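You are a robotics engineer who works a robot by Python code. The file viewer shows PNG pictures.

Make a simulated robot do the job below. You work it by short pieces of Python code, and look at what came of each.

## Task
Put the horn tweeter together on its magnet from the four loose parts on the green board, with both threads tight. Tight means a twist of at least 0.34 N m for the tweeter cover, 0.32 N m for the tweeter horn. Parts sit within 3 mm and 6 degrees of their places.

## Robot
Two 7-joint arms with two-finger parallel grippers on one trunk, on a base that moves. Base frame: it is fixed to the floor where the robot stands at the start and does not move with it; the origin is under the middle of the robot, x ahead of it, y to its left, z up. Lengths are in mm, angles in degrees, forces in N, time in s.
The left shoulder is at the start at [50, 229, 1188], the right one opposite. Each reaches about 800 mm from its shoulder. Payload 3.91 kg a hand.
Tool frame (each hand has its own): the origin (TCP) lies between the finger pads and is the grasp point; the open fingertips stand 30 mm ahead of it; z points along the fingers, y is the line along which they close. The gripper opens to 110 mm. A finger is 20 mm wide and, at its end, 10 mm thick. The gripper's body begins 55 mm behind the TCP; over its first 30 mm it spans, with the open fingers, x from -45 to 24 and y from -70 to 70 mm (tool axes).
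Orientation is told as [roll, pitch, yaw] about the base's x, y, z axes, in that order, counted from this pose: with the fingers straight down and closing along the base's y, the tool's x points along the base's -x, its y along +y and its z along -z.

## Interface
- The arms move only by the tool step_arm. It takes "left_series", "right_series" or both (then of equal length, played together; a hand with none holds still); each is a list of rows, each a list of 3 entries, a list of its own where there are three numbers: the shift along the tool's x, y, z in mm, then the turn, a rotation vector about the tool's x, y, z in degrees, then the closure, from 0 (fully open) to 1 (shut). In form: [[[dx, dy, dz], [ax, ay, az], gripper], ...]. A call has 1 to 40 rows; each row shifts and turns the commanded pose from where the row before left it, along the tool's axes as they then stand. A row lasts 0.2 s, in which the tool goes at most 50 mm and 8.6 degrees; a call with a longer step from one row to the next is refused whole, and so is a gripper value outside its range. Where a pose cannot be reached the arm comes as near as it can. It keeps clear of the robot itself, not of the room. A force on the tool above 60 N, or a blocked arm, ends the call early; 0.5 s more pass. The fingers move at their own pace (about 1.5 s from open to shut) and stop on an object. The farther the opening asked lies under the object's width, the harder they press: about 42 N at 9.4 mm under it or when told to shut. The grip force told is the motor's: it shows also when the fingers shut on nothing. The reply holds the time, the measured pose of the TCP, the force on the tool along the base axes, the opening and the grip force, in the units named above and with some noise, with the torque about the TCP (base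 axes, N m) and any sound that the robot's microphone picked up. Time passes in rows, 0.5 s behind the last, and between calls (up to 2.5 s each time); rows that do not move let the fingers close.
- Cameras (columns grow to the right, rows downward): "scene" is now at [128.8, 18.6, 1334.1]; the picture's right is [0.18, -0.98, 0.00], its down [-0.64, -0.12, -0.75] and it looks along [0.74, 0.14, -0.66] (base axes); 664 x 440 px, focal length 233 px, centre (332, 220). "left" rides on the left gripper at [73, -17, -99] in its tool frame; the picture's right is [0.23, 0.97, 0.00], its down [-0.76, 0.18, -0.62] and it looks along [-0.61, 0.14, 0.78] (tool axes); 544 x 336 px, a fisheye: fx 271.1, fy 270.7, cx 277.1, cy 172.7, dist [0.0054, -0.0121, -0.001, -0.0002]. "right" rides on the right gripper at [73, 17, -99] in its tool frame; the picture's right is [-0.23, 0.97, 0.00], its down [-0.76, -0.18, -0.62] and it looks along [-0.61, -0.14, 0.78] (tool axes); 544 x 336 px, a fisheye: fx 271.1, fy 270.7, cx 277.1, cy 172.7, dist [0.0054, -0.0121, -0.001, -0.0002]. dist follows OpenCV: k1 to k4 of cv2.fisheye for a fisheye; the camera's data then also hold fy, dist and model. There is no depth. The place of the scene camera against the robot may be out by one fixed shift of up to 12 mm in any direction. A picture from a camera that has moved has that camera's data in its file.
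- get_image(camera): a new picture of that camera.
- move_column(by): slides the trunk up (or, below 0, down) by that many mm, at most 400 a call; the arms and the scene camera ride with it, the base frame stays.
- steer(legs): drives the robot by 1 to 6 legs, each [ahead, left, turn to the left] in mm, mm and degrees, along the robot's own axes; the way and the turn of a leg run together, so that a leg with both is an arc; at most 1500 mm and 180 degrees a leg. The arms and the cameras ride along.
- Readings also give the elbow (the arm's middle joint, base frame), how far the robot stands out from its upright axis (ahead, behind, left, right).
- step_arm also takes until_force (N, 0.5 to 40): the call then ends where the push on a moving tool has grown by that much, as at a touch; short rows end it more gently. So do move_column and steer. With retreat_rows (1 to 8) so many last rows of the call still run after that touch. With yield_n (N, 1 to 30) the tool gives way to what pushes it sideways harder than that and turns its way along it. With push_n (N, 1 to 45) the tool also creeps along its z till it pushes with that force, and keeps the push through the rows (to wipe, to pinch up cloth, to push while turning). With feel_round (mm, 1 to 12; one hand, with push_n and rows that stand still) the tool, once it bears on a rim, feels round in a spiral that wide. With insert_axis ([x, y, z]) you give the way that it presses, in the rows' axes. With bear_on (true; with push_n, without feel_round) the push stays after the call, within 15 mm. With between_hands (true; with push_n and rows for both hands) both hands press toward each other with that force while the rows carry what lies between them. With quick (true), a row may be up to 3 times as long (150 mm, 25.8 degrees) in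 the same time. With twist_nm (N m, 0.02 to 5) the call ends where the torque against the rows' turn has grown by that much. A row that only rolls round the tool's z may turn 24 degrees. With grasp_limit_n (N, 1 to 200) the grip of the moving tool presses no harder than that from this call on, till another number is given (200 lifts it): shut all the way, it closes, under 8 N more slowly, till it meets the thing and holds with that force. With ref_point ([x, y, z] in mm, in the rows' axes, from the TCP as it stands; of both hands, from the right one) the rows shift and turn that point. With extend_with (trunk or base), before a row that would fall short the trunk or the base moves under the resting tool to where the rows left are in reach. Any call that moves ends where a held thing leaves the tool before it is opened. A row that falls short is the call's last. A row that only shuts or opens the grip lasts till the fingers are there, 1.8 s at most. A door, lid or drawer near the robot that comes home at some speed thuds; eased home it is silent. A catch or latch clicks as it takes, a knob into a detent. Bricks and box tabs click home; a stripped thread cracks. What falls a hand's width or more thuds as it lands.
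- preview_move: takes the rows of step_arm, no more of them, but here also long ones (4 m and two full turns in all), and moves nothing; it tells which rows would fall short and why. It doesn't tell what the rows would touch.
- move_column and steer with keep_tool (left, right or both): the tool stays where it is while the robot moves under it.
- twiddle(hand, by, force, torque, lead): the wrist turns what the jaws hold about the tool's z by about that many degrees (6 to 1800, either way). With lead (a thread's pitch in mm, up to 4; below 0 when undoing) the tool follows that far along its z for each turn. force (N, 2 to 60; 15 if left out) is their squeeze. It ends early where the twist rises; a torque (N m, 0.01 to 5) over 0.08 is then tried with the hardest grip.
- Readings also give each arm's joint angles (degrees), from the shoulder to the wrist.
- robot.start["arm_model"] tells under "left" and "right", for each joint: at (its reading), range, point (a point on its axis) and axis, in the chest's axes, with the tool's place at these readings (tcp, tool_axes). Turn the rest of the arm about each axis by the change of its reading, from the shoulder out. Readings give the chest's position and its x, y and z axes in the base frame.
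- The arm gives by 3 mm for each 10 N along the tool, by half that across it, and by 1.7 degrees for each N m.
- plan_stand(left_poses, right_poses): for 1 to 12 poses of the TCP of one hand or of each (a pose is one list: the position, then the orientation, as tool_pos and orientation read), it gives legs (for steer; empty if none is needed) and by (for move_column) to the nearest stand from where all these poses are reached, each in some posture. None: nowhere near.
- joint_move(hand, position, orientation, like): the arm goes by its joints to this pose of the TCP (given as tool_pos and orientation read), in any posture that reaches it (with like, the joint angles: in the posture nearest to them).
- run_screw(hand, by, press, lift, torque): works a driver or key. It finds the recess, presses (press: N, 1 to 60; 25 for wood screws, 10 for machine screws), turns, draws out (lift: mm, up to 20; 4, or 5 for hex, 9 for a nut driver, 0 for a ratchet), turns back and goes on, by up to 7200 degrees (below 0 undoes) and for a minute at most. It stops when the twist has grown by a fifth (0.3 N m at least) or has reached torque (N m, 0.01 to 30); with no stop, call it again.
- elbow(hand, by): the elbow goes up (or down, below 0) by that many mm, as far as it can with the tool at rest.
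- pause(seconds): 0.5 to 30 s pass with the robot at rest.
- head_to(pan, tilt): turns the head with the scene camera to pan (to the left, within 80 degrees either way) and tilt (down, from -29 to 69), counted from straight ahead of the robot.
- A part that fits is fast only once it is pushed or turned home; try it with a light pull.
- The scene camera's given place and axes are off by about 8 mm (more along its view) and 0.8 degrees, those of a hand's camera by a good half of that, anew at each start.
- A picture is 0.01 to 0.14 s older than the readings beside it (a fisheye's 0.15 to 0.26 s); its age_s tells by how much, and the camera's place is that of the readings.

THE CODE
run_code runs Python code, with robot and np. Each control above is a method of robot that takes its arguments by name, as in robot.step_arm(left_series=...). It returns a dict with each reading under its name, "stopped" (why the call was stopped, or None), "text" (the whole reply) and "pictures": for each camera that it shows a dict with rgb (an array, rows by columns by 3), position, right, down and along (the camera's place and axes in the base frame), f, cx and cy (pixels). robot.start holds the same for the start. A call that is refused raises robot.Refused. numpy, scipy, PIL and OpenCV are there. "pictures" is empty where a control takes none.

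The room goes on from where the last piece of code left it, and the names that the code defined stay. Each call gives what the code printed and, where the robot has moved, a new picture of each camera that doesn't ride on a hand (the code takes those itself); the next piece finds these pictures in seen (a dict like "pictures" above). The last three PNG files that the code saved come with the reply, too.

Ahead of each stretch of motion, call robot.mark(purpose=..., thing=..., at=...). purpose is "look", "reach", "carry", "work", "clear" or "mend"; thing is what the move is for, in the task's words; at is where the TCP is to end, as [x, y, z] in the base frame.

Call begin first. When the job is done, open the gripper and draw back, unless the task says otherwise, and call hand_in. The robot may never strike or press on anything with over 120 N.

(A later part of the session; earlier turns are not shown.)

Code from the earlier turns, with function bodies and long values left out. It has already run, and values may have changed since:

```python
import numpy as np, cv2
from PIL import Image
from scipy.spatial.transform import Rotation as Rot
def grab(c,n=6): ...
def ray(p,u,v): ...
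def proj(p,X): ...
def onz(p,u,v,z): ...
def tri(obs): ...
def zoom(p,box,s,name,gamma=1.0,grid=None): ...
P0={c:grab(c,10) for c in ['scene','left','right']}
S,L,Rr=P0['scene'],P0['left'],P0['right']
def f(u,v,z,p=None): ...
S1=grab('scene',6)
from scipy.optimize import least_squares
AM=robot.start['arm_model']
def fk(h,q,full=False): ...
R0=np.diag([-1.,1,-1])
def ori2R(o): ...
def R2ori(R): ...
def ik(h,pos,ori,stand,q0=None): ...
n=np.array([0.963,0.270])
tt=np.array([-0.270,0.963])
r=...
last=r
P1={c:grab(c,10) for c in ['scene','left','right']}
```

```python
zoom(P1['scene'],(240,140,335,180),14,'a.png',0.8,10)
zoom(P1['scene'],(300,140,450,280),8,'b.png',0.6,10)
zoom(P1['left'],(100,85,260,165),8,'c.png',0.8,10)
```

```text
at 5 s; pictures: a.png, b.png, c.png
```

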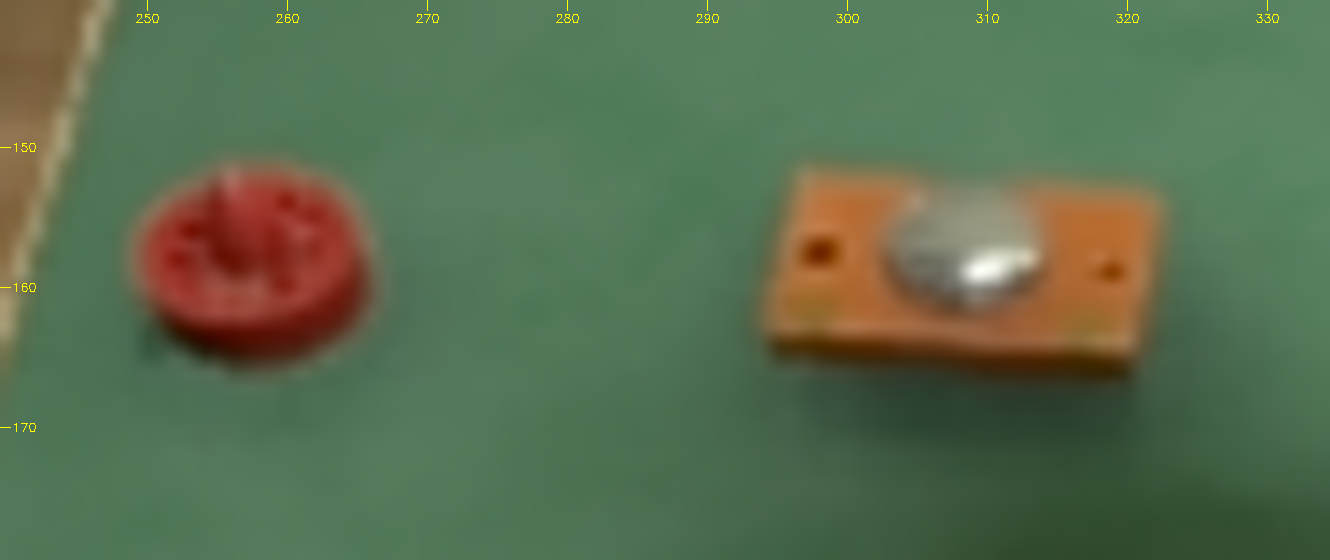

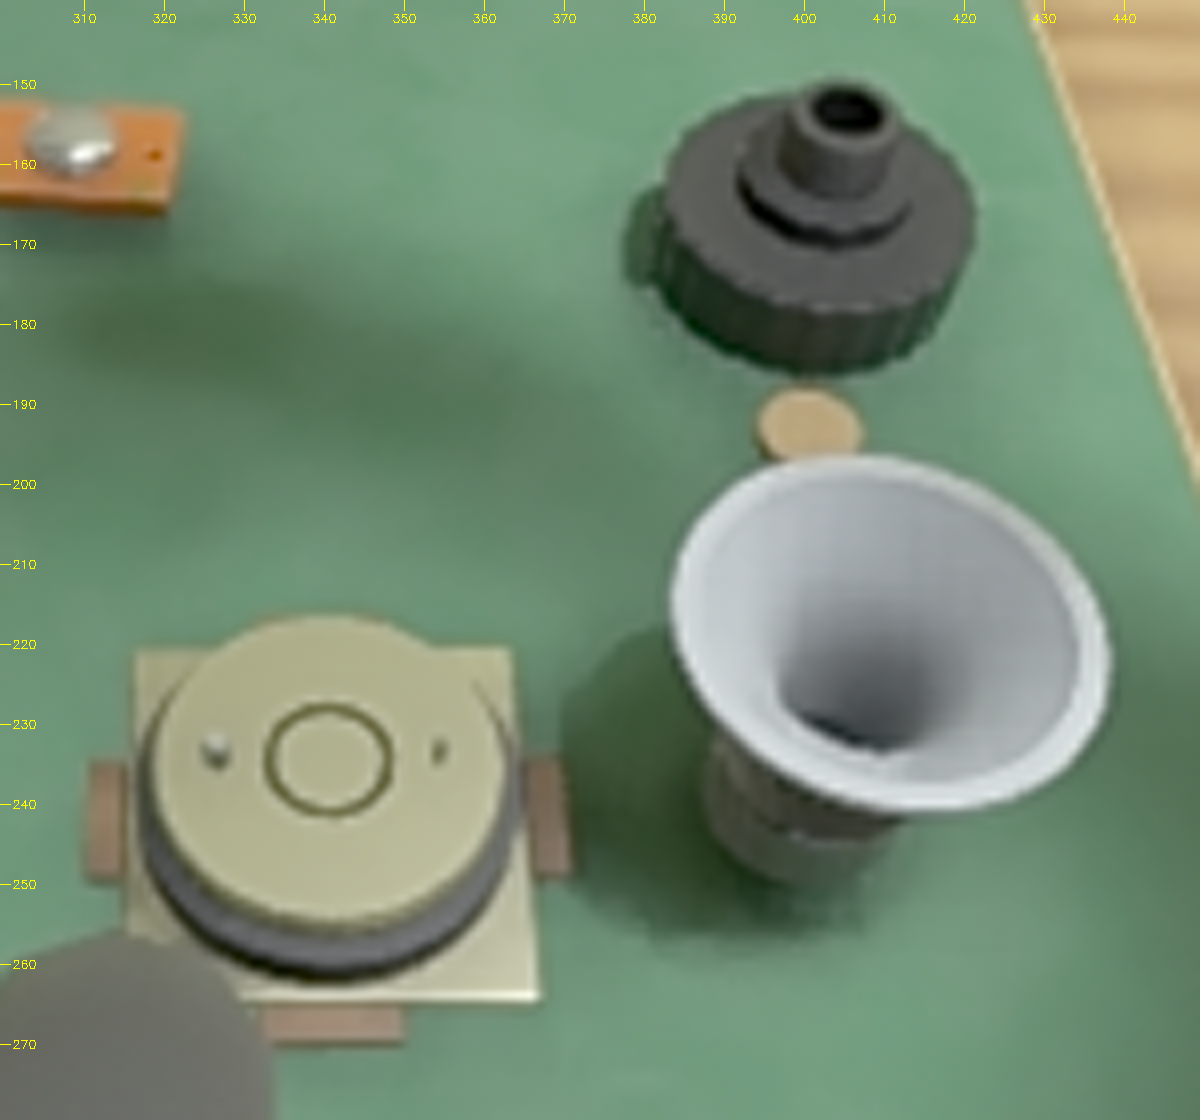

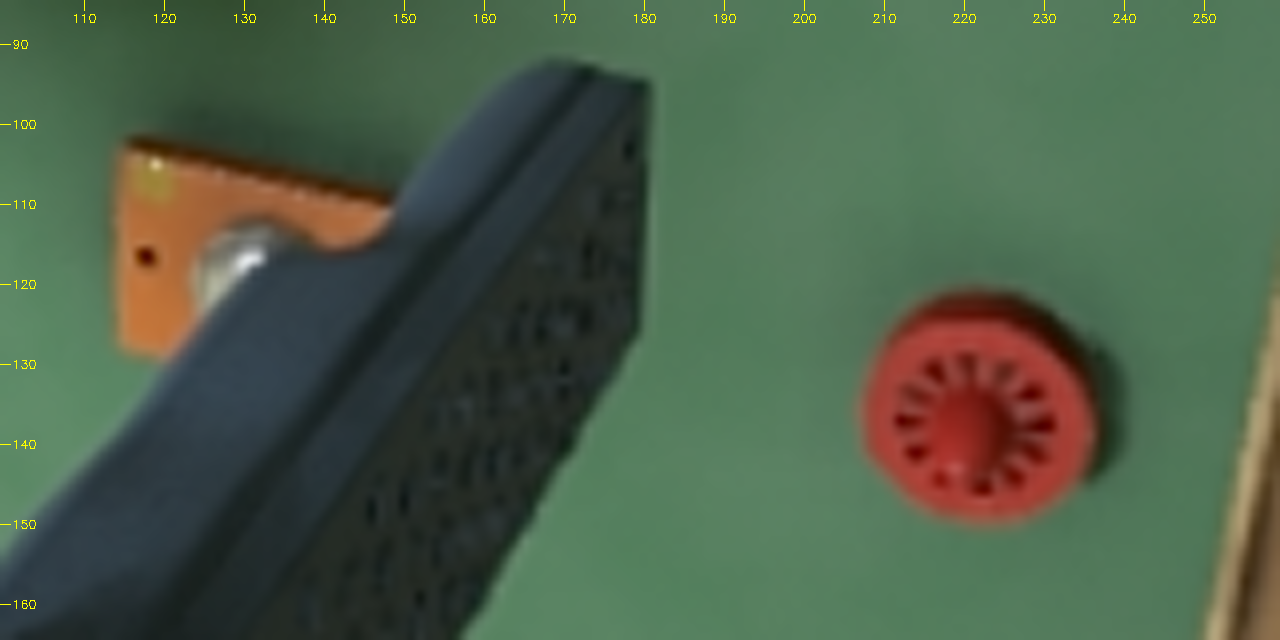

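```python
zoom(P1['right'],(165,55,285,185),8,'a.png',0.5,10)
zoom(P1['right'],(370,85,520,185),8,'b.png',0.8,10)
zoom(P1['left'],(0,25,70,160),8,'c.png',0.5,10)
```

```text
at 5 s; pictures: a.png, b.png, c.png
```

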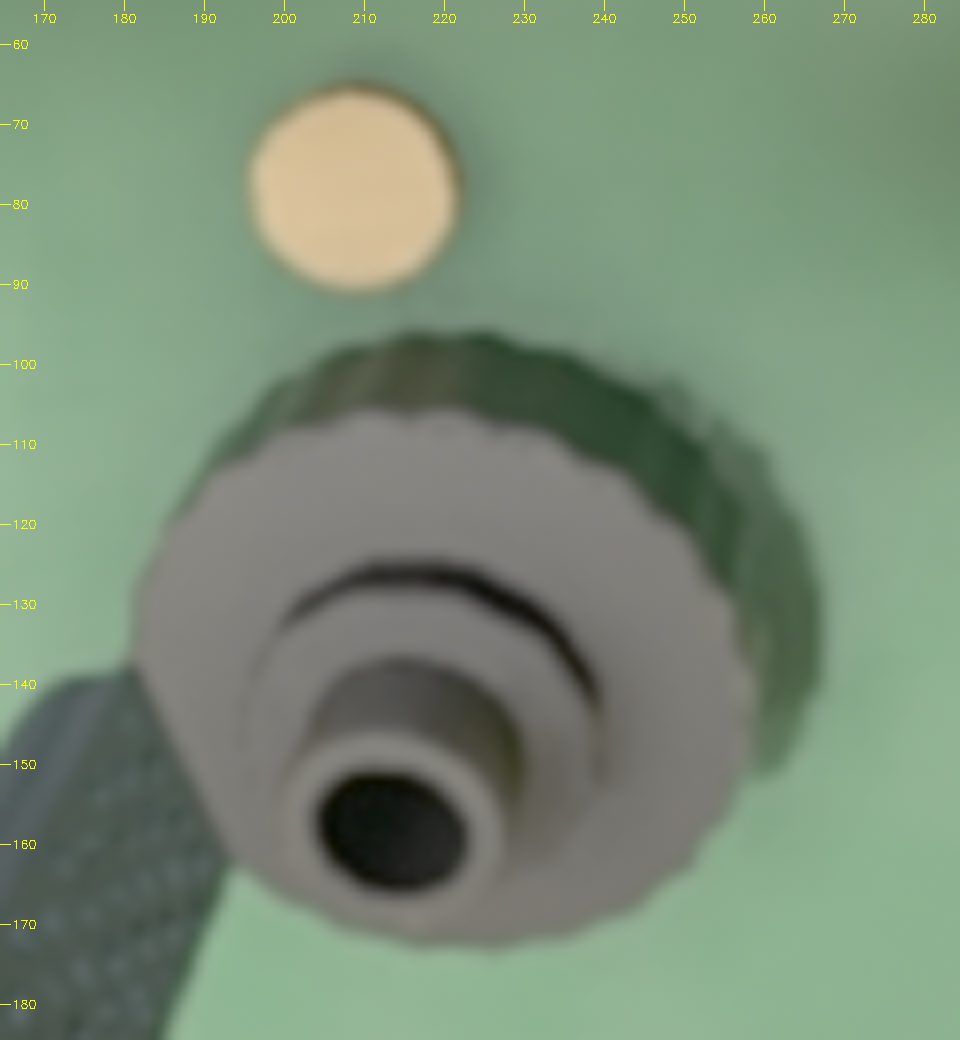

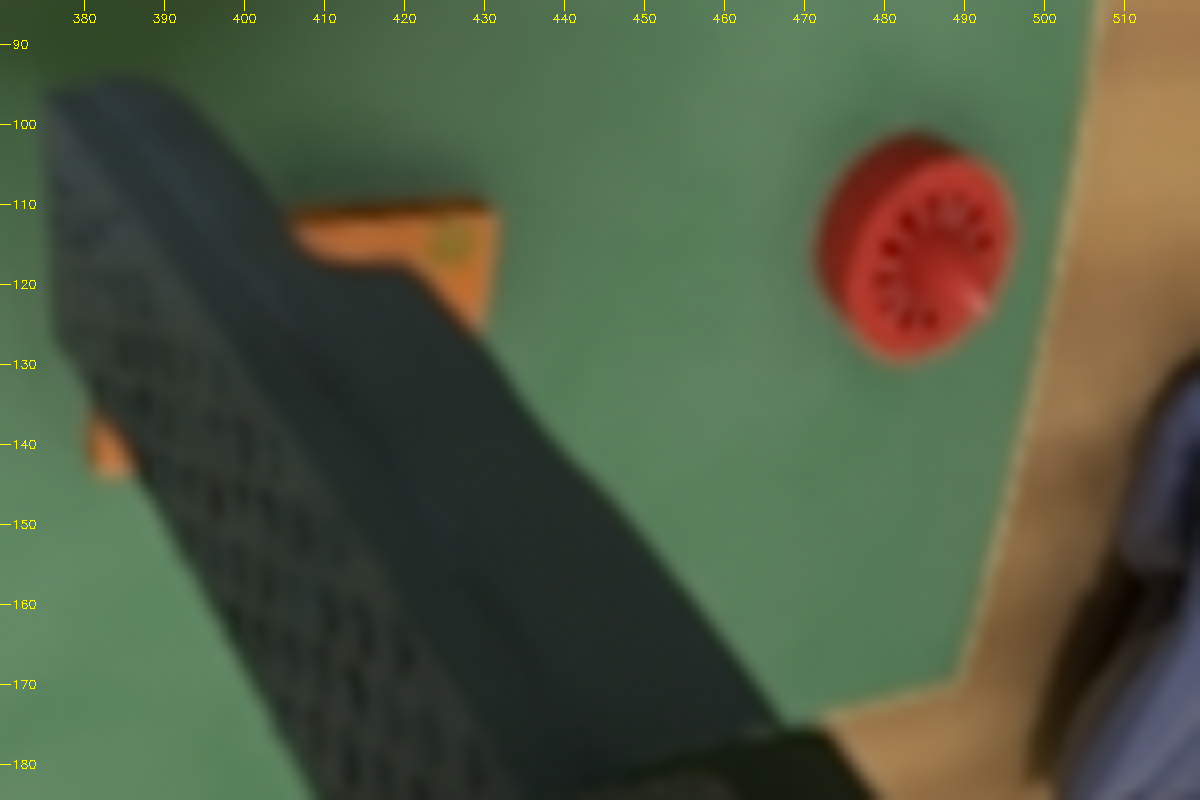

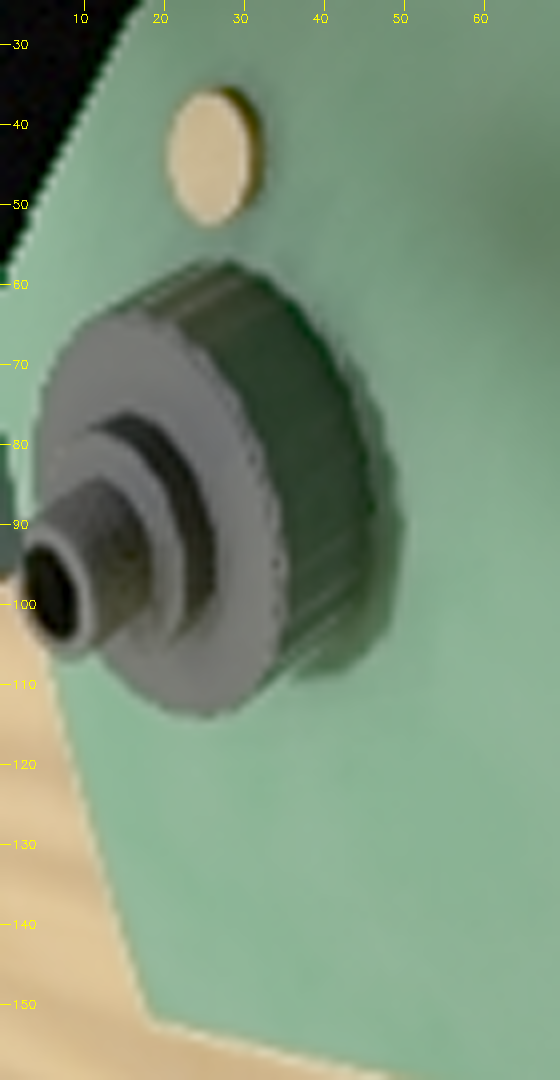

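```python
def toolcam(p,r,h):
    Rt=ori2R(r[h+'_orientation']);t=np.array(r[h+'_tool_pos'])
    q=dict(p);q['position']=Rt.T@(p['position']-t)
    for k in ['right','down','along']: q[k]=Rt.T@p[k]
    return q
rr=robot.get_image(camera='left'); print(rr.keys()); print(rr['text'])
for h in ['left','right']:
    q=toolcam(P1[h],last,h)
    print({k:np.round(q[k],4) for k in ['position','right','down','along']})
    print(np.round(proj(q,[[10,-55,30],[-10,-55,30],[10,55,30],[-10,55,30],[0,0,0],[0,0,30]]),1))
a=zoom(P1['left'],(140,80,200,150),10,'a.png',0.5,10)
b=zoom(P1['left'],(355,125,415,195),10,'a.png',0.5,10)
Image.fromarray(np.hstack([a,b])).save('a.png')
a=zoom(P1['right'],(145,125,205,195),10,'b.png',0.5,10)
b=zoom(P1['right'],(360,80,420,150),10,'b.png',0.5,10)
Image.fromarray(np.hstack([a,b])).save('b.png')
a=zoom(P0['right'],(145,125,205,195),10,'c.png',0.5,10)
```

```text
dict_keys(['stopped', 'text', 'taken', 'pictures'])
taken
{'position': array([  73.6741,  -15.855 , -101.8   ]), 'right': array([0.2265, 0.974 , 0.0011]), 'down': array([-0.761 ,  0.1776, -0.624 ]), 'along': array([-0.6079,  0.1405,  0.7815])}
[[180.   97.3]
 [178.6 128.6]
 [370.5 136.6]
 [357.7 163.1]
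 [274.7 162.8]
 [275.1 130.9]]
{'position': array([ 72.5378,  16.9173, -98.8706]), 'right': array([-0.2286,  0.9735,  0.0013]), 'down': array([-0.762 , -0.1781, -0.6226]), 'along': array([-0.6058, -0.1432,  0.7826])}
[[180.8 138.5]
 [194.  165.3]
 [374.7  98.2]
 [376.2 130.1]
 [277.6 165.5]
 [277.6 132.6]]
at 5 s; pictures: a.png, b.png, c.png
```

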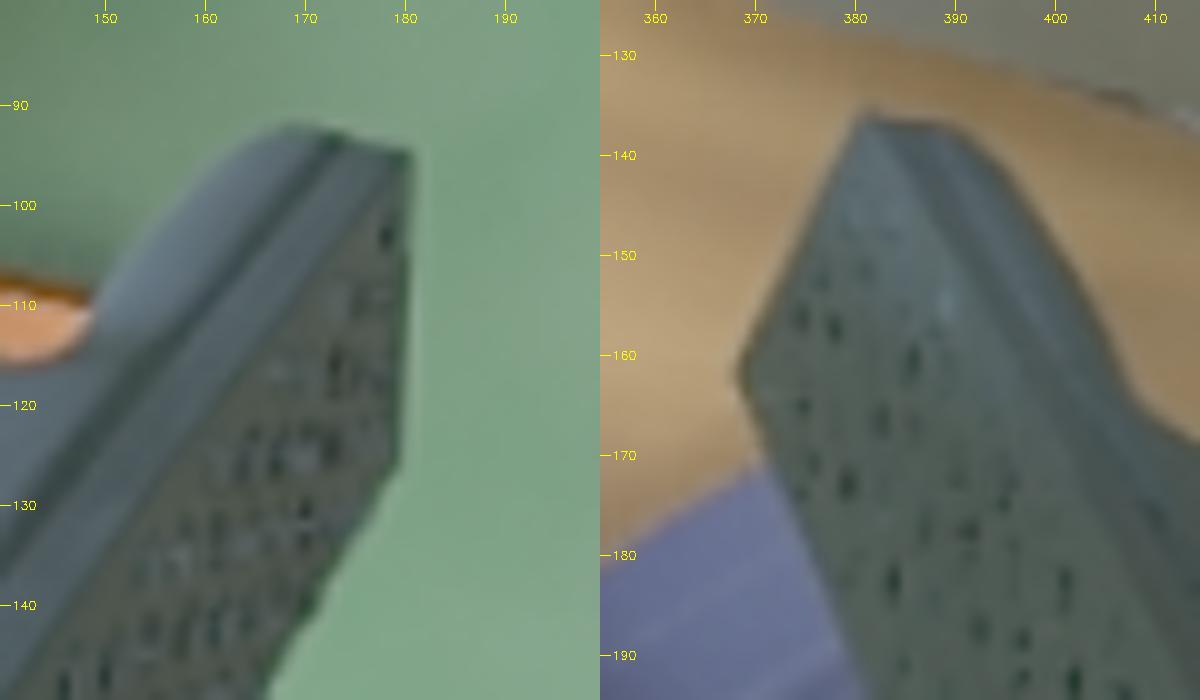

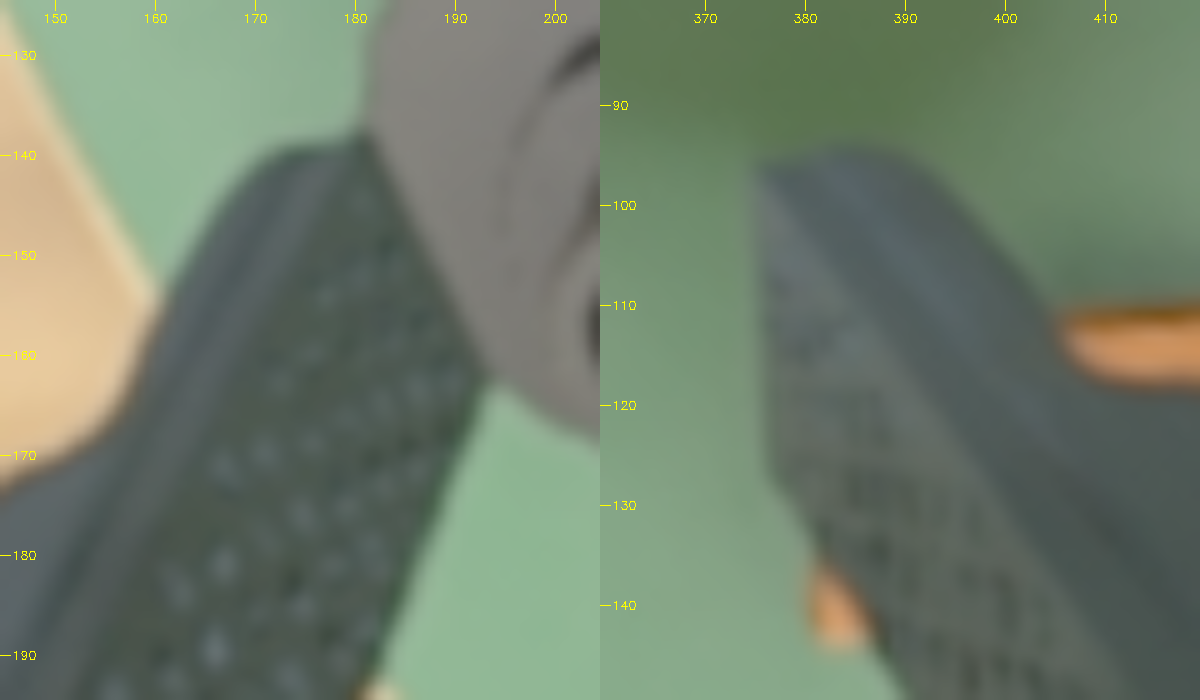

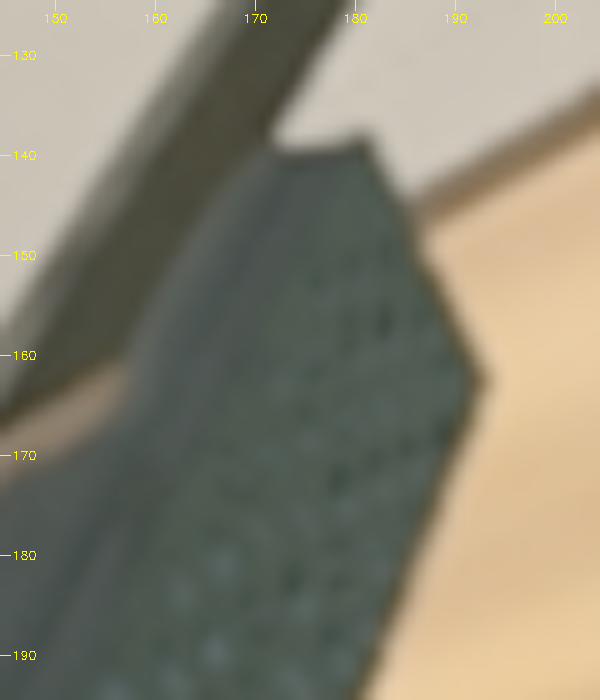

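```python
def patches(items,name,half=8,s=16,gamma=0.7,cols=5):
    out=[]
    for lab,p,u,v in items:
        im=(np.clip(p['rgb'],0,255)/255.)**gamma*255
        n=2*half*s
        M=np.array([[1/s,0,u-half+0.5/s],[0,1/s,v-half+0.5/s]])
        c=cv2.warpAffine(im.astype(np.float32),M,(n,n),flags=cv2.INTER_CUBIC|cv2.WARP_INVERSE_MAP)
        c=np.clip(c,0,255).astype(np.uint8)
        cv2.drawMarker(c,(n//2,n//2),(0,255,255),cv2.MARKER_CROSS,14,1)
        cv2.putText(c,f'{lab} {u:.1f},{v:.1f}',(2,12),0,0.42,(255,255,255),1)
        out.append(c)
    while len(out)%cols: out.append(np.zeros_like(out[0]))
    Image.fromarray(np.vstack([np.hstack(out[i:i+cols]) for i in range(0,len(out),cols)])).save(name)
V={'S0':('scene',P0['scene'],0),'L0':('left',P0['left'],0),'R0':('right',P0['right'],0),'S1':('scene',P1['scene'],1),'L1':('left',P1['left'],1),'R1':('right',P1['right'],1)}
OB={
'bNL':{'S0':(242.8,276.4),'L0':(330.2,49.7),'R0':(509,15),'S1':(200.5,299)},
'bNR':{'S0':(425.5,264.3),'L0':(62.5,86.5),'R0':(243.5,126.5),'S1':(484,298)},
'bFL':{'S1':(249.5,133),'L1':(244.5,196.5),'R1':(489,169.5),'R0':(510,194)},
'bFR':{'S0':(384,177),'S1':(425,133),'L1':(18.3,152),'R1':(203,224)},
'r1L':{'S0':(273,252.8),'L0':(281.7,93),'R0':(490,63),'S1':(248.5,260)},
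'r1R':{'S0':(296.5,251.3),'L0':(239.6,95.4),'R0':(460.3,74.5),'S1':(283,260)},
'r2L':{'S0':(274.5,241.3),'L0':(282.8,118.4),'R0':(492.7,86),'S1':(253,239.7)},
'r2R':{'S0':(297,240),'L0':(242.8,120.2),'R0':(464,98),'S1':(285.5,239.7)},
'disc':{'S1':(400.7,193),'L1':(26,44.2),'R1':(208.6,78.3)},
'spig':{'S0':(370,186.3),'S1':(405.2,153.2),'L1':(5.7,98.2),'R1':(213.5,158.7)},
'magc':{'S0':(332.7,233),'S1':(340.6,234.4)},
'dholeS':{'S1':(318.8,158.8),'L1':(117.7,116.5)},
'dNR':{'S1':(320.8,165),'L1':(114.3,102.6)},
'dNL':{'S1':(293.7,163.2),'R1':(432.2,110.4)},
'dFR':{'S1':(322.8,153.2),'L1':(114.2,128.6),'R1':(381,144.3)},
'plugtop':{'S1':(257.2,156.8),'L1':(221.8,137.2),'R1':(485.5,116.8)},
}
patches([(k+' '+vn,V[vn][1],*uv) for k,o in OB.items() for vn,uv in o.items() if k[0]=='b' or (k[0]=='r' and vn=='S1')],'a.png')
```

```text
at 5 s; pictures: a.png
```

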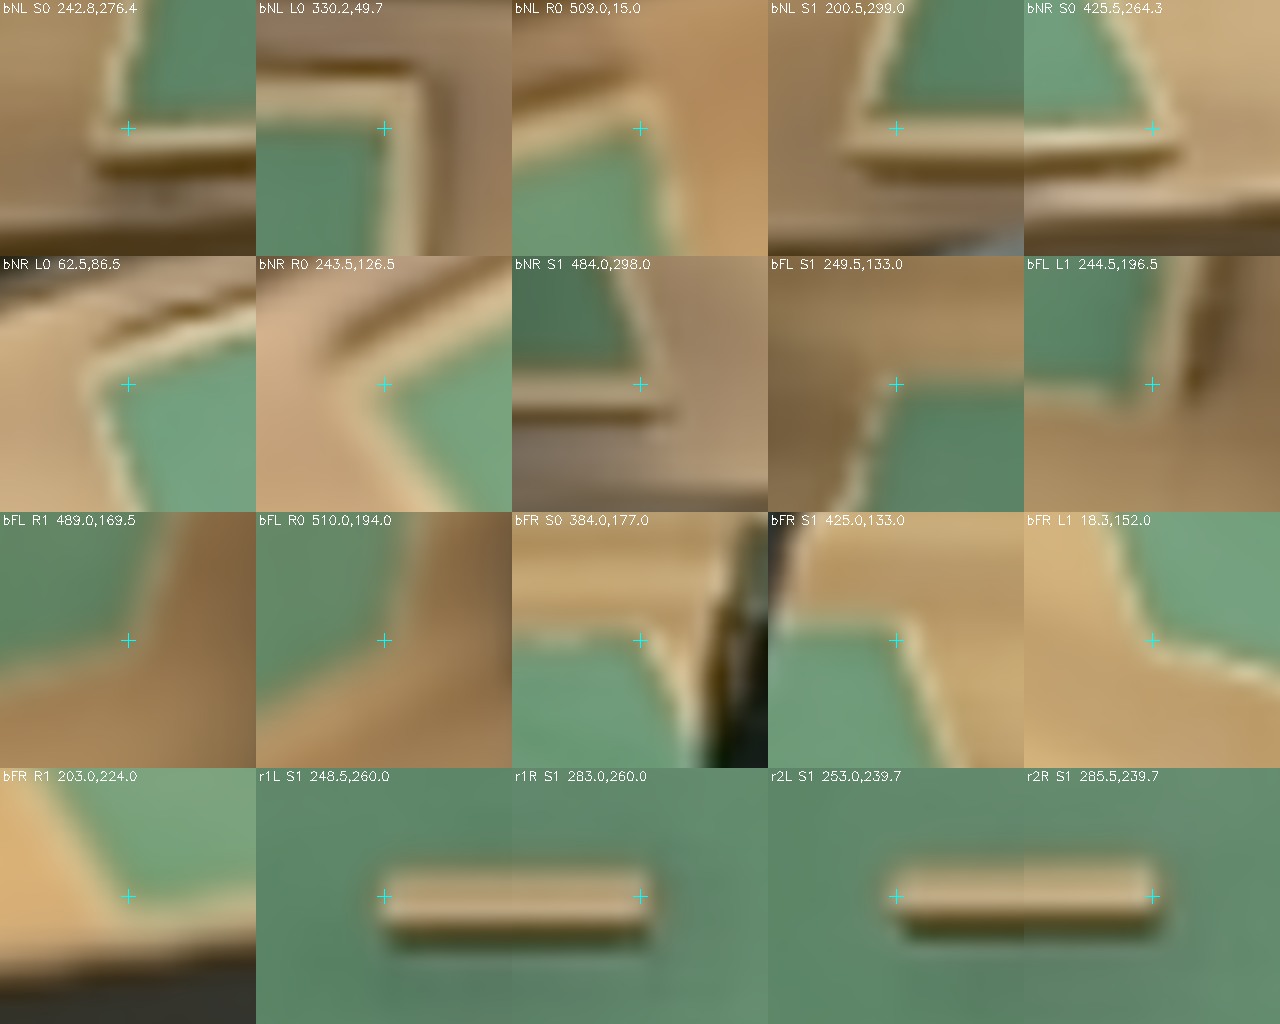

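```python
OB['bNL'].update({'S0':(242.3,276.1),'L0':(330.4,49.3),'R0':(508.9,14.2),'S1':(198.6,298.4)})
OB['bNR'].update({'S0':(425.3,263.9),'L0':(60.9,86.2),'R0':(243.4,126.8),'S1':(484.1,297.3)})
OB['bFL'].update({'S1':(249.3,133),'L1':(243.8,197.1),'R1':(488.6,170),'R0':(510,194.2)})
OB['bFR'].update({'S0':(383.7,176.3),'S1':(425.2,132.3),'L1':(18.6,151.8),'R1':(203,224.5)})
OB['r1L']['S1']=(248.3,260);OB['r1R']['S1']=(283.5,260);OB['r2L']['S1']=(252.6,239.2);OB['r2R']['S1']=(286,239.1)
MOUNT={}
for h in ['left','right']:
    q=toolcam(P0[h],robot.start,h);MOUNT[h]=q
    print({k:np.round(q[k],4) for k in ['position','right','down','along']})
# symmetrical nominal mount
for h,s in [('left',1),('right',-1)]:
    q=MOUNT[h]
    q['position']=np.array([72.9,-17.0*s,-99.5])
    al=np.array([-0.6074,0.1418*s,0.7816]);ri=np.array([0.2273*s,0.9738,0]);al/=np.linalg.norm(al);ri-=al*(ri@al);ri/=np.linalg.norm(ri)
    q['along']=al;q['right']=ri;q['down']=np.cross(al,ri)
def camM(p): return np.stack([p['right'],p['down'],p['along']],1)
def toolpose(p,h):
    U,_,Vt=np.linalg.svd(camM(p)@camM(MOUNT[h]).T);Rt=U@Vt
    return p['position']-Rt@MOUNT[h]['position'],Rt
def corr(p,d):
    M=camM(p);q=dict(p);q['position']=p['position']+M@d[:3]
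    M2=M@Rot.from_rotvec(np.radians(d[3:6])).as_matrix()
    q['right'],q['down'],q['along']=M2.T
    return q
FING={'left':[((10,-55,30),(181,94.3)),((-10,-55,30),(179.5,126)),((10,55,30),(381,135.3)),((-10,55,30),(368,162))],
'right':[((10,-55,30),(181.3,137.5)),((-10,-55,30),(193.7,162.5)),((10,55,30),(374.8,95.5)),((-10,55,30),(376,127.5))]}
CAL={c:np.zeros(6) for c in ['scene','left','right']}
def odo(p,o):
    Rz=Rot.from_euler('z',o[2],degrees=True).as_matrix();q=dict(p)
    q['position']=Rz@p['position']+[o[0],o[1],0]
    for k in ['right','down','along']:q[k]=Rz@p[k]
    return q
def bundle(verbose=True,extra=None):
    names=list(OB);X0=[tri([(V[vn][1],*uv) for vn,uv in OB[k].items()])[0] for k in names]
    vn_=list(V)
    def unpack(x):
        cal={'scene':x[0:6],'left':x[6:12],'right':x[12:18]};o=x[18:21];X=dict(zip(names,x[21:21+3*len(names)].reshape(-1,3)))
        dv=x[21+3*len(names):].reshape(-1,6)
        cams={}
        for i,vn in enumerate(vn_):
            c,p,st=V[vn];q=corr(p,cal[c]+dv[i]); cams[vn]=odo(q,o) if st==0 else q
        return cal,o,X,cams,dv
    def res(x):
        cal,o,X,cams,dv=unpack(x);r=[]
        for vn in vn_:
            ks=[k for k in names if vn in OB[k]]
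            if ks: r.append(((proj(cams[vn],[X[k] for k in ks])-np.array([OB[k][vn] for k in ks]))/0.3).ravel())
        for h in FING:
            q=corr(MOUNT[h],cal[h]);r.append(((proj(q,[a for a,b in FING[h]])-np.array([b for a,b in FING[h]]))/0.7).ravel())
        r+=[cal['scene']/[7,7,9,.6,.6,.6],cal['left']/[3,3,4,.35,.35,.35],cal['right']/[3,3,4,.35,.35,.35],o/[2,2,0.2],(dv/[.3,.3,.3,.05,.05,.05]).ravel()]
        zb=[X[k][2] for k in ['bNL','bNR','bFL','bFR']];r.append((zb-np.mean(zb))/0.2)
        zb=[X[k][2] for k in ['r1L','r1R','r2L','r2R']];r.append((zb-np.mean(zb))/0.2)
        if extra: r.append(np.array(extra(X)))
        return np.concatenate(r)
    s=least_squares(res,np.r_[np.zeros(21),np.ravel(X0),np.zeros(6*len(V))],loss='soft_l1',f_scale=2)
    cal,o,X,cams,dv=unpack(s.x)
    sd=np.sqrt(np.diag(np.linalg.inv(s.jac.T@s.jac)))
    if verbose:
        for i,c in enumerate(cal): print(c,np.round(cal[c],2),'sd',np.round(sd[6*i:6*i+6],2))
        print('odo',np.round(o,2),'cost',s.cost)
        for i,k in enumerate(names): print(k,np.round(X[k],1),np.round(sd[21+3*i:24+3*i],1),{vn:np.round(proj(cams[vn],X[k])[0]-uv,1).tolist() for vn,uv in OB[k].items()})
        for h in FING: print(h,np.round(proj(corr(MOUNT[h],cal[h]),[a for a,b in FING[h]])-np.array([b for a,b in FING[h]]),1).tolist())
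    return cal,X,cams
np.set_printoptions(suppress=True,linewidth=160)
CAL,X,CAMS=bundle()
```

```text
{'position': array([ 72.6289, -16.4733, -99.3   ]), 'right': array([ 2.261e-01,  9.741e-01, -5.000e-04]), 'down': array([-0.7619,  0.1766, -0.6232]), 'along': array([-0.6068,  0.1413,  0.7821])}
{'position': array([ 73.4035,  17.046 , -99.5424]), 'right': array([-0.2256,  0.9742,  0.001 ]), 'down': array([-0.7598, -0.1753, -0.6259]), 'along': array([-0.6097, -0.142 ,  0.7799])}
scene [ 8.   -2.99 -5.07 -0.37 -0.18 -0.04] sd [1.96 1.8  0.96 0.15 0.17 0.12]
left [-2.35  1.36  5.91  0.19 -0.13  0.28] sd [0.4  0.51 0.53 0.17 0.12 0.1 ]
right [ 0.94  0.67  0.69 -0.13 -0.46  0.22] sd [0.46 0.5  0.57 0.17 0.14 0.11]
odo [-2.44  0.09 -0.09] cost 25.434743131677692
bNL [459.8 333.  786.2] [1.  1.2 1.8] {'S0': [-0.4, 0.2], 'L0': [-0.2, -0.1], 'R0': [0.2, 0.3], 'S1': [0.1, 0.0]}
bNR [ 601.3 -180.4  786.2] [1.2 1.4 1.8] {'S0': [0.1, -0.2], 'L0': [0.0, 0.1], 'R0': [-0.2, -0.2], 'S1': [-0.1, -0.0]}
bFL [937.4 465.5 786.2] [2.  1.3 1.8] {'S1': [0.2, -0.3], 'L1': [-0.0, 0.2], 'R1': [-0.1, -0.3], 'R0': [0.1, -0.3]}
bFR [1078.1  -50.   786.2] [2.7 1.6 1.8] {'S0': [0.3, 0.5], 'S1': [-0.2, -0.0], 'L1': [-0.1, -0.2], 'R1': [0.1, 0.3]}
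r1L [551.4 274.5 795.1] [1.  1.  1.7] {'S0': [0.1, -0.1], 'L0': [0.1, 0.1], 'R0': [-0.3, -0.0], 'S1': [-0.1, 0.1]}
r1R [570.1 205.9 795. ] [1.  0.9 1.7] {'S0': [0.0, 0.0], 'L0': [-0.1, -0.1], 'R0': [0.3, 0.2], 'S1': [0.1, 0.1]}
r2L [597.7 287.5 795.1] [1.1 1.  1.7] {'S0': [0.1, -0.0], 'L0': [0.2, 0.1], 'R0': [-0.4, -0.1], 'S1': [-0.1, -0.1]}
r2R [616.3 218.7 795. ] [1.1 0.9 1.7] {'S0': [-0.0, 0.0], 'L0': [-0.2, 0.0], 'R0': [0.3, 0.0], 'S1': [0.1, 0.0]}
disc [809.   -2.8 794. ] [1.1 0.9 1.8] {'S1': [0.0, 0.0], 'L1': [-0.0, 0.0], 'R1': [0.0, 0.0]}
spig [881.4   8.5 854.5] [1.4 0.9 1.6] {'S0': [-0.1, -0.0], 'S1': [0.1, -0.1], 'L1': [0.0, 0.2], 'R1': [-0.1, -0.2]}
magc [642.9 106.8 821.2] [2.7 1.  4.1] {'S0': [-0.1, -0.0], 'S1': [0.1, 0.0]}
dholeS [865.9 221.9 801.5] [1.5 0.8 1.8] {'S1': [0.1, -0.2], 'L1': [0.1, -0.1]}
dNR [846.4 210.8 799.2] [1.4 0.7 1.8] {'S1': [0.0, -0.0], 'L1': [0.0, -0.0]}
dNL [832.5 281.3 800.9] [1.5 1.4 2.2] {'S1': [-0.0, -0.0], 'R1': [-0.0, -0.0]}
dFR [890.6 218.7 800.7] [1.3 0.6 1.4] {'S1': [-0.1, -0.1], 'L1': [0.1, -0.4], 'R1': [-0.0, 0.2]}
plugtop [830.3 385.1 799.5] [1.3 0.8 1.5] {'S1': [0.1, 0.3], 'L1': [-0.0, 0.0], 'R1': [0.1, 0.1]}
left [[0.2, -0.7], [0.1, 0.9], [0.1, -0.5], [-0.5, 0.7]]
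right [[-0.4, -0.9], [0.6, 0.9], [-0.4, -0.1], [0.1, -0.1]]
at 5 s; pictures: none, as the robot has not moved
```

```python
from scipy.spatial.transform import Slerp
GR={'left':0.0,'right':0.0}
def cur(h,n=3):
    ps=[];Rs=[]
    for i in range(n):
        p=robot.get_image(camera=h)['pictures'][h];a,b=toolpose(p,h);ps.append(a);Rs.append(b)
    return np.mean(ps,0),Rot.from_matrix(np.array(Rs)).mean().as_matrix()
def mkrows(h,pts,ori,grip=None,step=38,n=None,start=None,turn=(0,0.85),gspan=(0.1,0.7),rad=45):
    p0,Rc=start if start is not None else cur(h)
    pts=[np.array(p0,float)]+[np.array(p,float) for p in pts]
    dense=[pts[0]]
    for i in range(1,len(pts)-1):
        a,b,c=pts[i-1],pts[i],pts[i+1]
        la,lc=np.linalg.norm(a-b),np.linalg.norm(c-b)
        A=b+(a-b)*min(rad,la*0.5)/la;C=b+(c-b)*min(rad,lc*0.5)/lc
        for s in np.linspace(0,1,15): dense.append((1-s)**2*A+2*s*(1-s)*b+s*s*C)
    dense.append(pts[-1]);dense=np.array(dense)
    cl=np.r_[0,np.cumsum(np.linalg.norm(np.diff(dense,axis=0),axis=1)+1e-9)]
    R1=ori2R(ori);rv=Rot.from_matrix(Rc.T@R1).as_rotvec();ang=np.degrees(np.linalg.norm(rv))
    if n is None: n=int(max(3,np.ceil(cl[-1]*1.5/step),np.ceil(ang*1.5/8/(turn[1]-turn[0]))))
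    g0=GR[h];g1=g0 if grip is None else grip
    rows=[];pp=dense[0];Rp=Rc
    for i in range(1,n+1):
        u=i/n;s=3*u*u-2*u**3
        p=np.array([np.interp(s*cl[-1],cl,dense[:,k]) for k in range(3)])
        Rn=Rc@Rot.from_rotvec(rv*np.clip((s-turn[0])/(turn[1]-turn[0]),0,1)).as_matrix()
        g=g0+(g1-g0)*np.clip((u-gspan[0])/(gspan[1]-gspan[0]),0,1)
        rows.append([np.round(Rp.T@(p-pp),3).tolist(),np.round(Rot.from_matrix(Rp.T@Rn).as_rotvec(degrees=True),3).tolist(),float(round(g,4))])
        pp=p;Rp=Rn
    return rows
def show(r,h):
    print('t',r.get('t'),'stopped',r['stopped'],{k[len(h)+1:]:r[k] for k in r if k.startswith(h+'_')})
    for ln in r['text'].split('\n'):
        if not ln.startswith(('left_','right_','t:','trunk','robot x','stands','chest axes','head')): print('  >',ln)
def run(h,rows,**kw):
    global last
    last=robot.step_arm(**{h+'_series':rows},**kw);GR[h]=rows[-1][2];show(last,h);return last
def W(w): return 1-w/110
print(cur('left')[0],R2ori(cur('left')[1]))
tgt=[861.5,250,872]
rows=mkrows('left',[[850,258,925],tgt],[0,0,11.2],W(92))
print(len(rows),robot.preview_move(left_series=rows+[[[0,0,48],[0,0,0],W(92)]])['text'])
```

```text
[ 677.85789566  397.86195725 1037.81829921] [-0.05715955 -0.02766362 15.04922451]
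12 every row is in reach
at 5 s; pictures: scene
```

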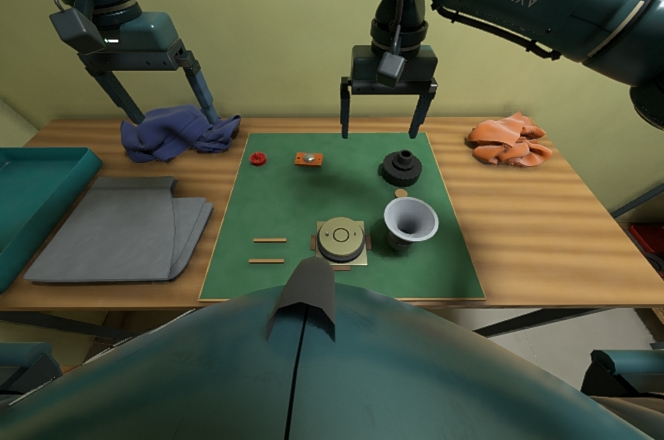

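```python
robot.mark(purpose='reach',thing='tweeter diaphragm',at=[861.5,250,826])
run('left',rows)
P2={c:grab(c,8) for c in ['scene','left','right']}
zoom(P2['left'],(160,30,400,190),5,'a.png',0.8,10)
zoom(P2['right'],(340,60,544,220),6,'b.png',0.7,10)
```

```text
t 8.3 stopped None {'tool_pos': [864.2, 250.7, 870.0], 'orientation': [-0.2, 0.0, 11.3], 'force': [0.1, 0.3, -0.3], 'ft_torque': [-0.03, 0.0, 0.01], 'grip_width': 92.7, 'grasp_force': 0.1, 'joint angles': [85.2, 5.4, -88.6, 46.2, -94.1, 87.2, -142.9], 'elbow': [587.7, 364.1, 1075.7]}
  > left joints allow a turn about the tool's z of: [20.0, -310.0]
  > chest position: [298.2, 39.2, 1100.0]
at 8 s; pictures: scene, a.png, b.png
```

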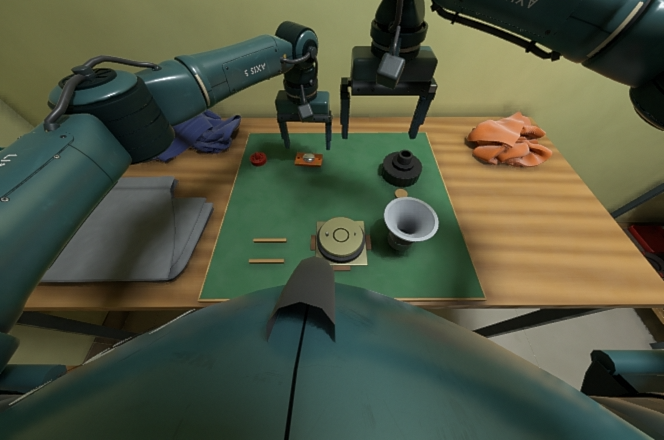

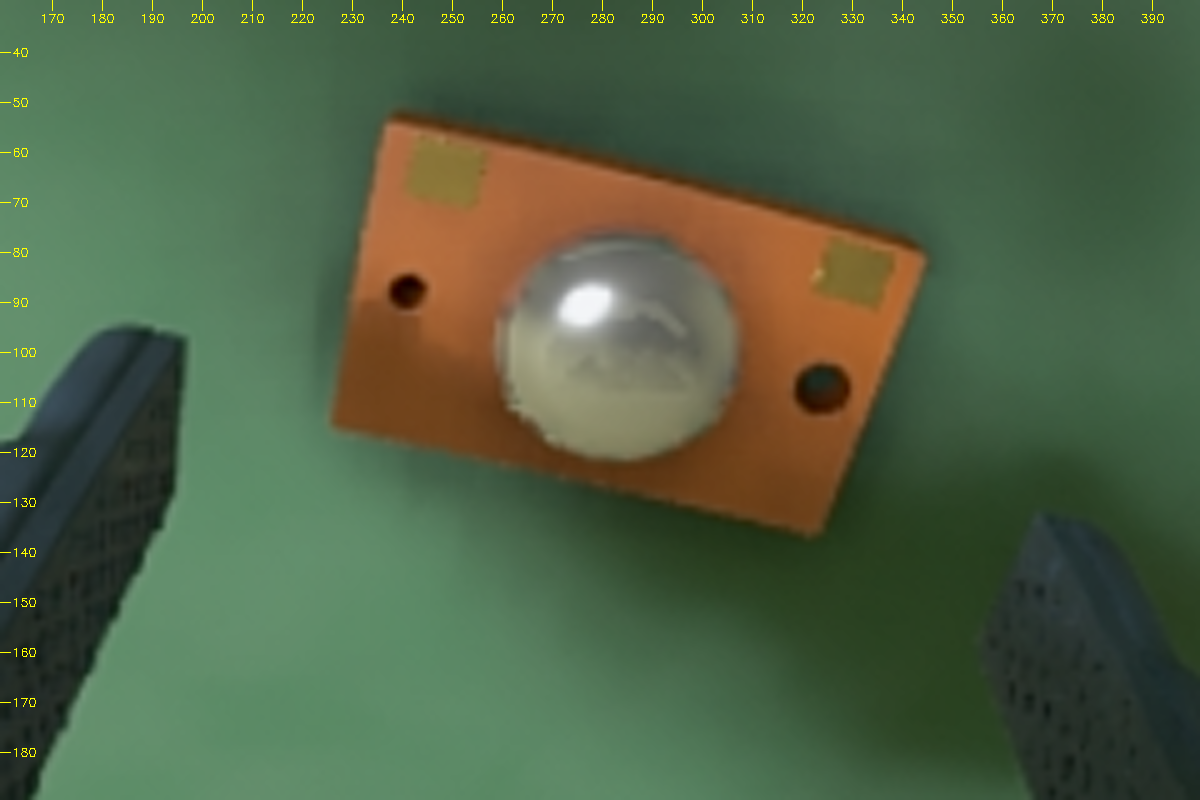

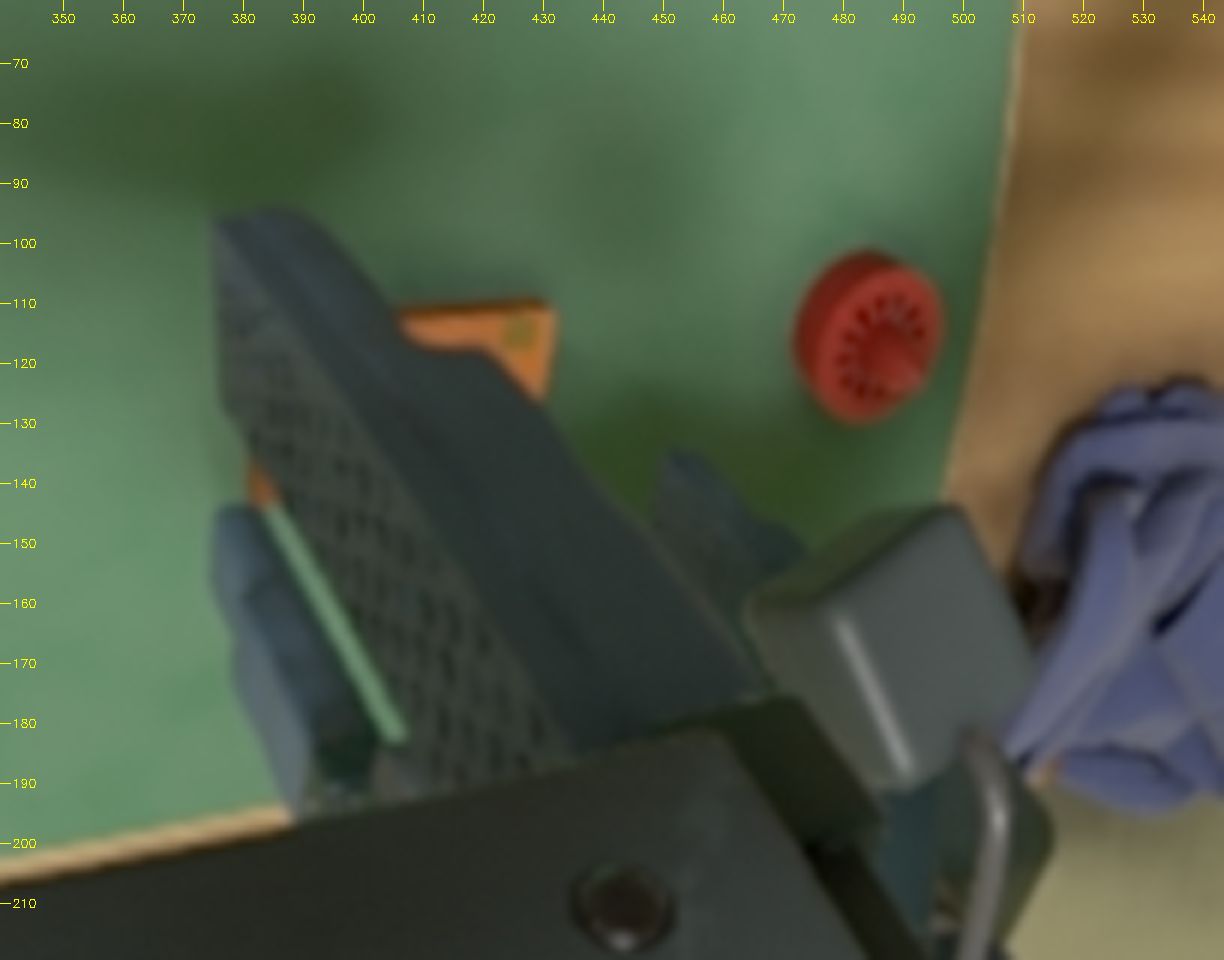

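```python
print(cur('left')[0],R2ori(cur('left')[1]), toolpose(P2['left'],'left')[0])
V['L2']=('left',P2['left'],1)
OB['dNR']['L2']=(236.8,53.8);OB['dNL']['L2']=(345.2,81);OB['dFR']['L2']=(225.4,115.2)
OB['dFL']={'L2':(323.2,137.3),'S1':(296.4,151.4)}
OB['dholeS']['L2']=(241,87.8);OB['dholeB']={'L2':(324.1,107.3),'S1':(298,157.4)}
OB['dpadL']={'L2':(330.5,84.3),'R1':(425.7,114.7)}
OB['dpadR']={'L2':(248.7,64),'L1':(118.6,107.3)}
q=corr(P2['left'],CAL['left'])
for k in ['bFL','bFR','plugtop','spig','disc','dNR','dNL','dFR']: print(k,proj(q,X[k]))
zoom(P2['left'],(0,0,544,336),2,'a.png',0.8,50)
patches([(k,P2['left'],*OB[k]['L2']) for k in OB if 'L2' in OB[k]]+[(k,P2['left'],*proj(q,X[k])[0]) for k in ['bFL','bFR','plugtop']]+[('f',P2['left'],*proj(corr(MOUNT['left'],CAL['left']),[a,b,30])[0]) for a in [10,-10] for b in [-46.35,46.35]],'b.png')
```

```text
[864.09367842 250.15927434 871.47176633] [-0.26241635 -0.11661681 11.3935574 ] [864.09367842 250.15927434 871.47176633]
bFL [[421.99325799 227.72950301]]
bFR [[  8.57642063 171.14991797]]
plugtop [[448.22491215 136.35425959]]
spig [[-32.44676922  61.4397583 ]]
disc [[ 22.19790874 -42.99606796]]
dNR [[235.32339761  51.9163013 ]]
dNL [[345.66563267  78.28749936]]
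dFR [[223.63939942 114.83361518]]
at 8 s; pictures: a.png, b.png
```

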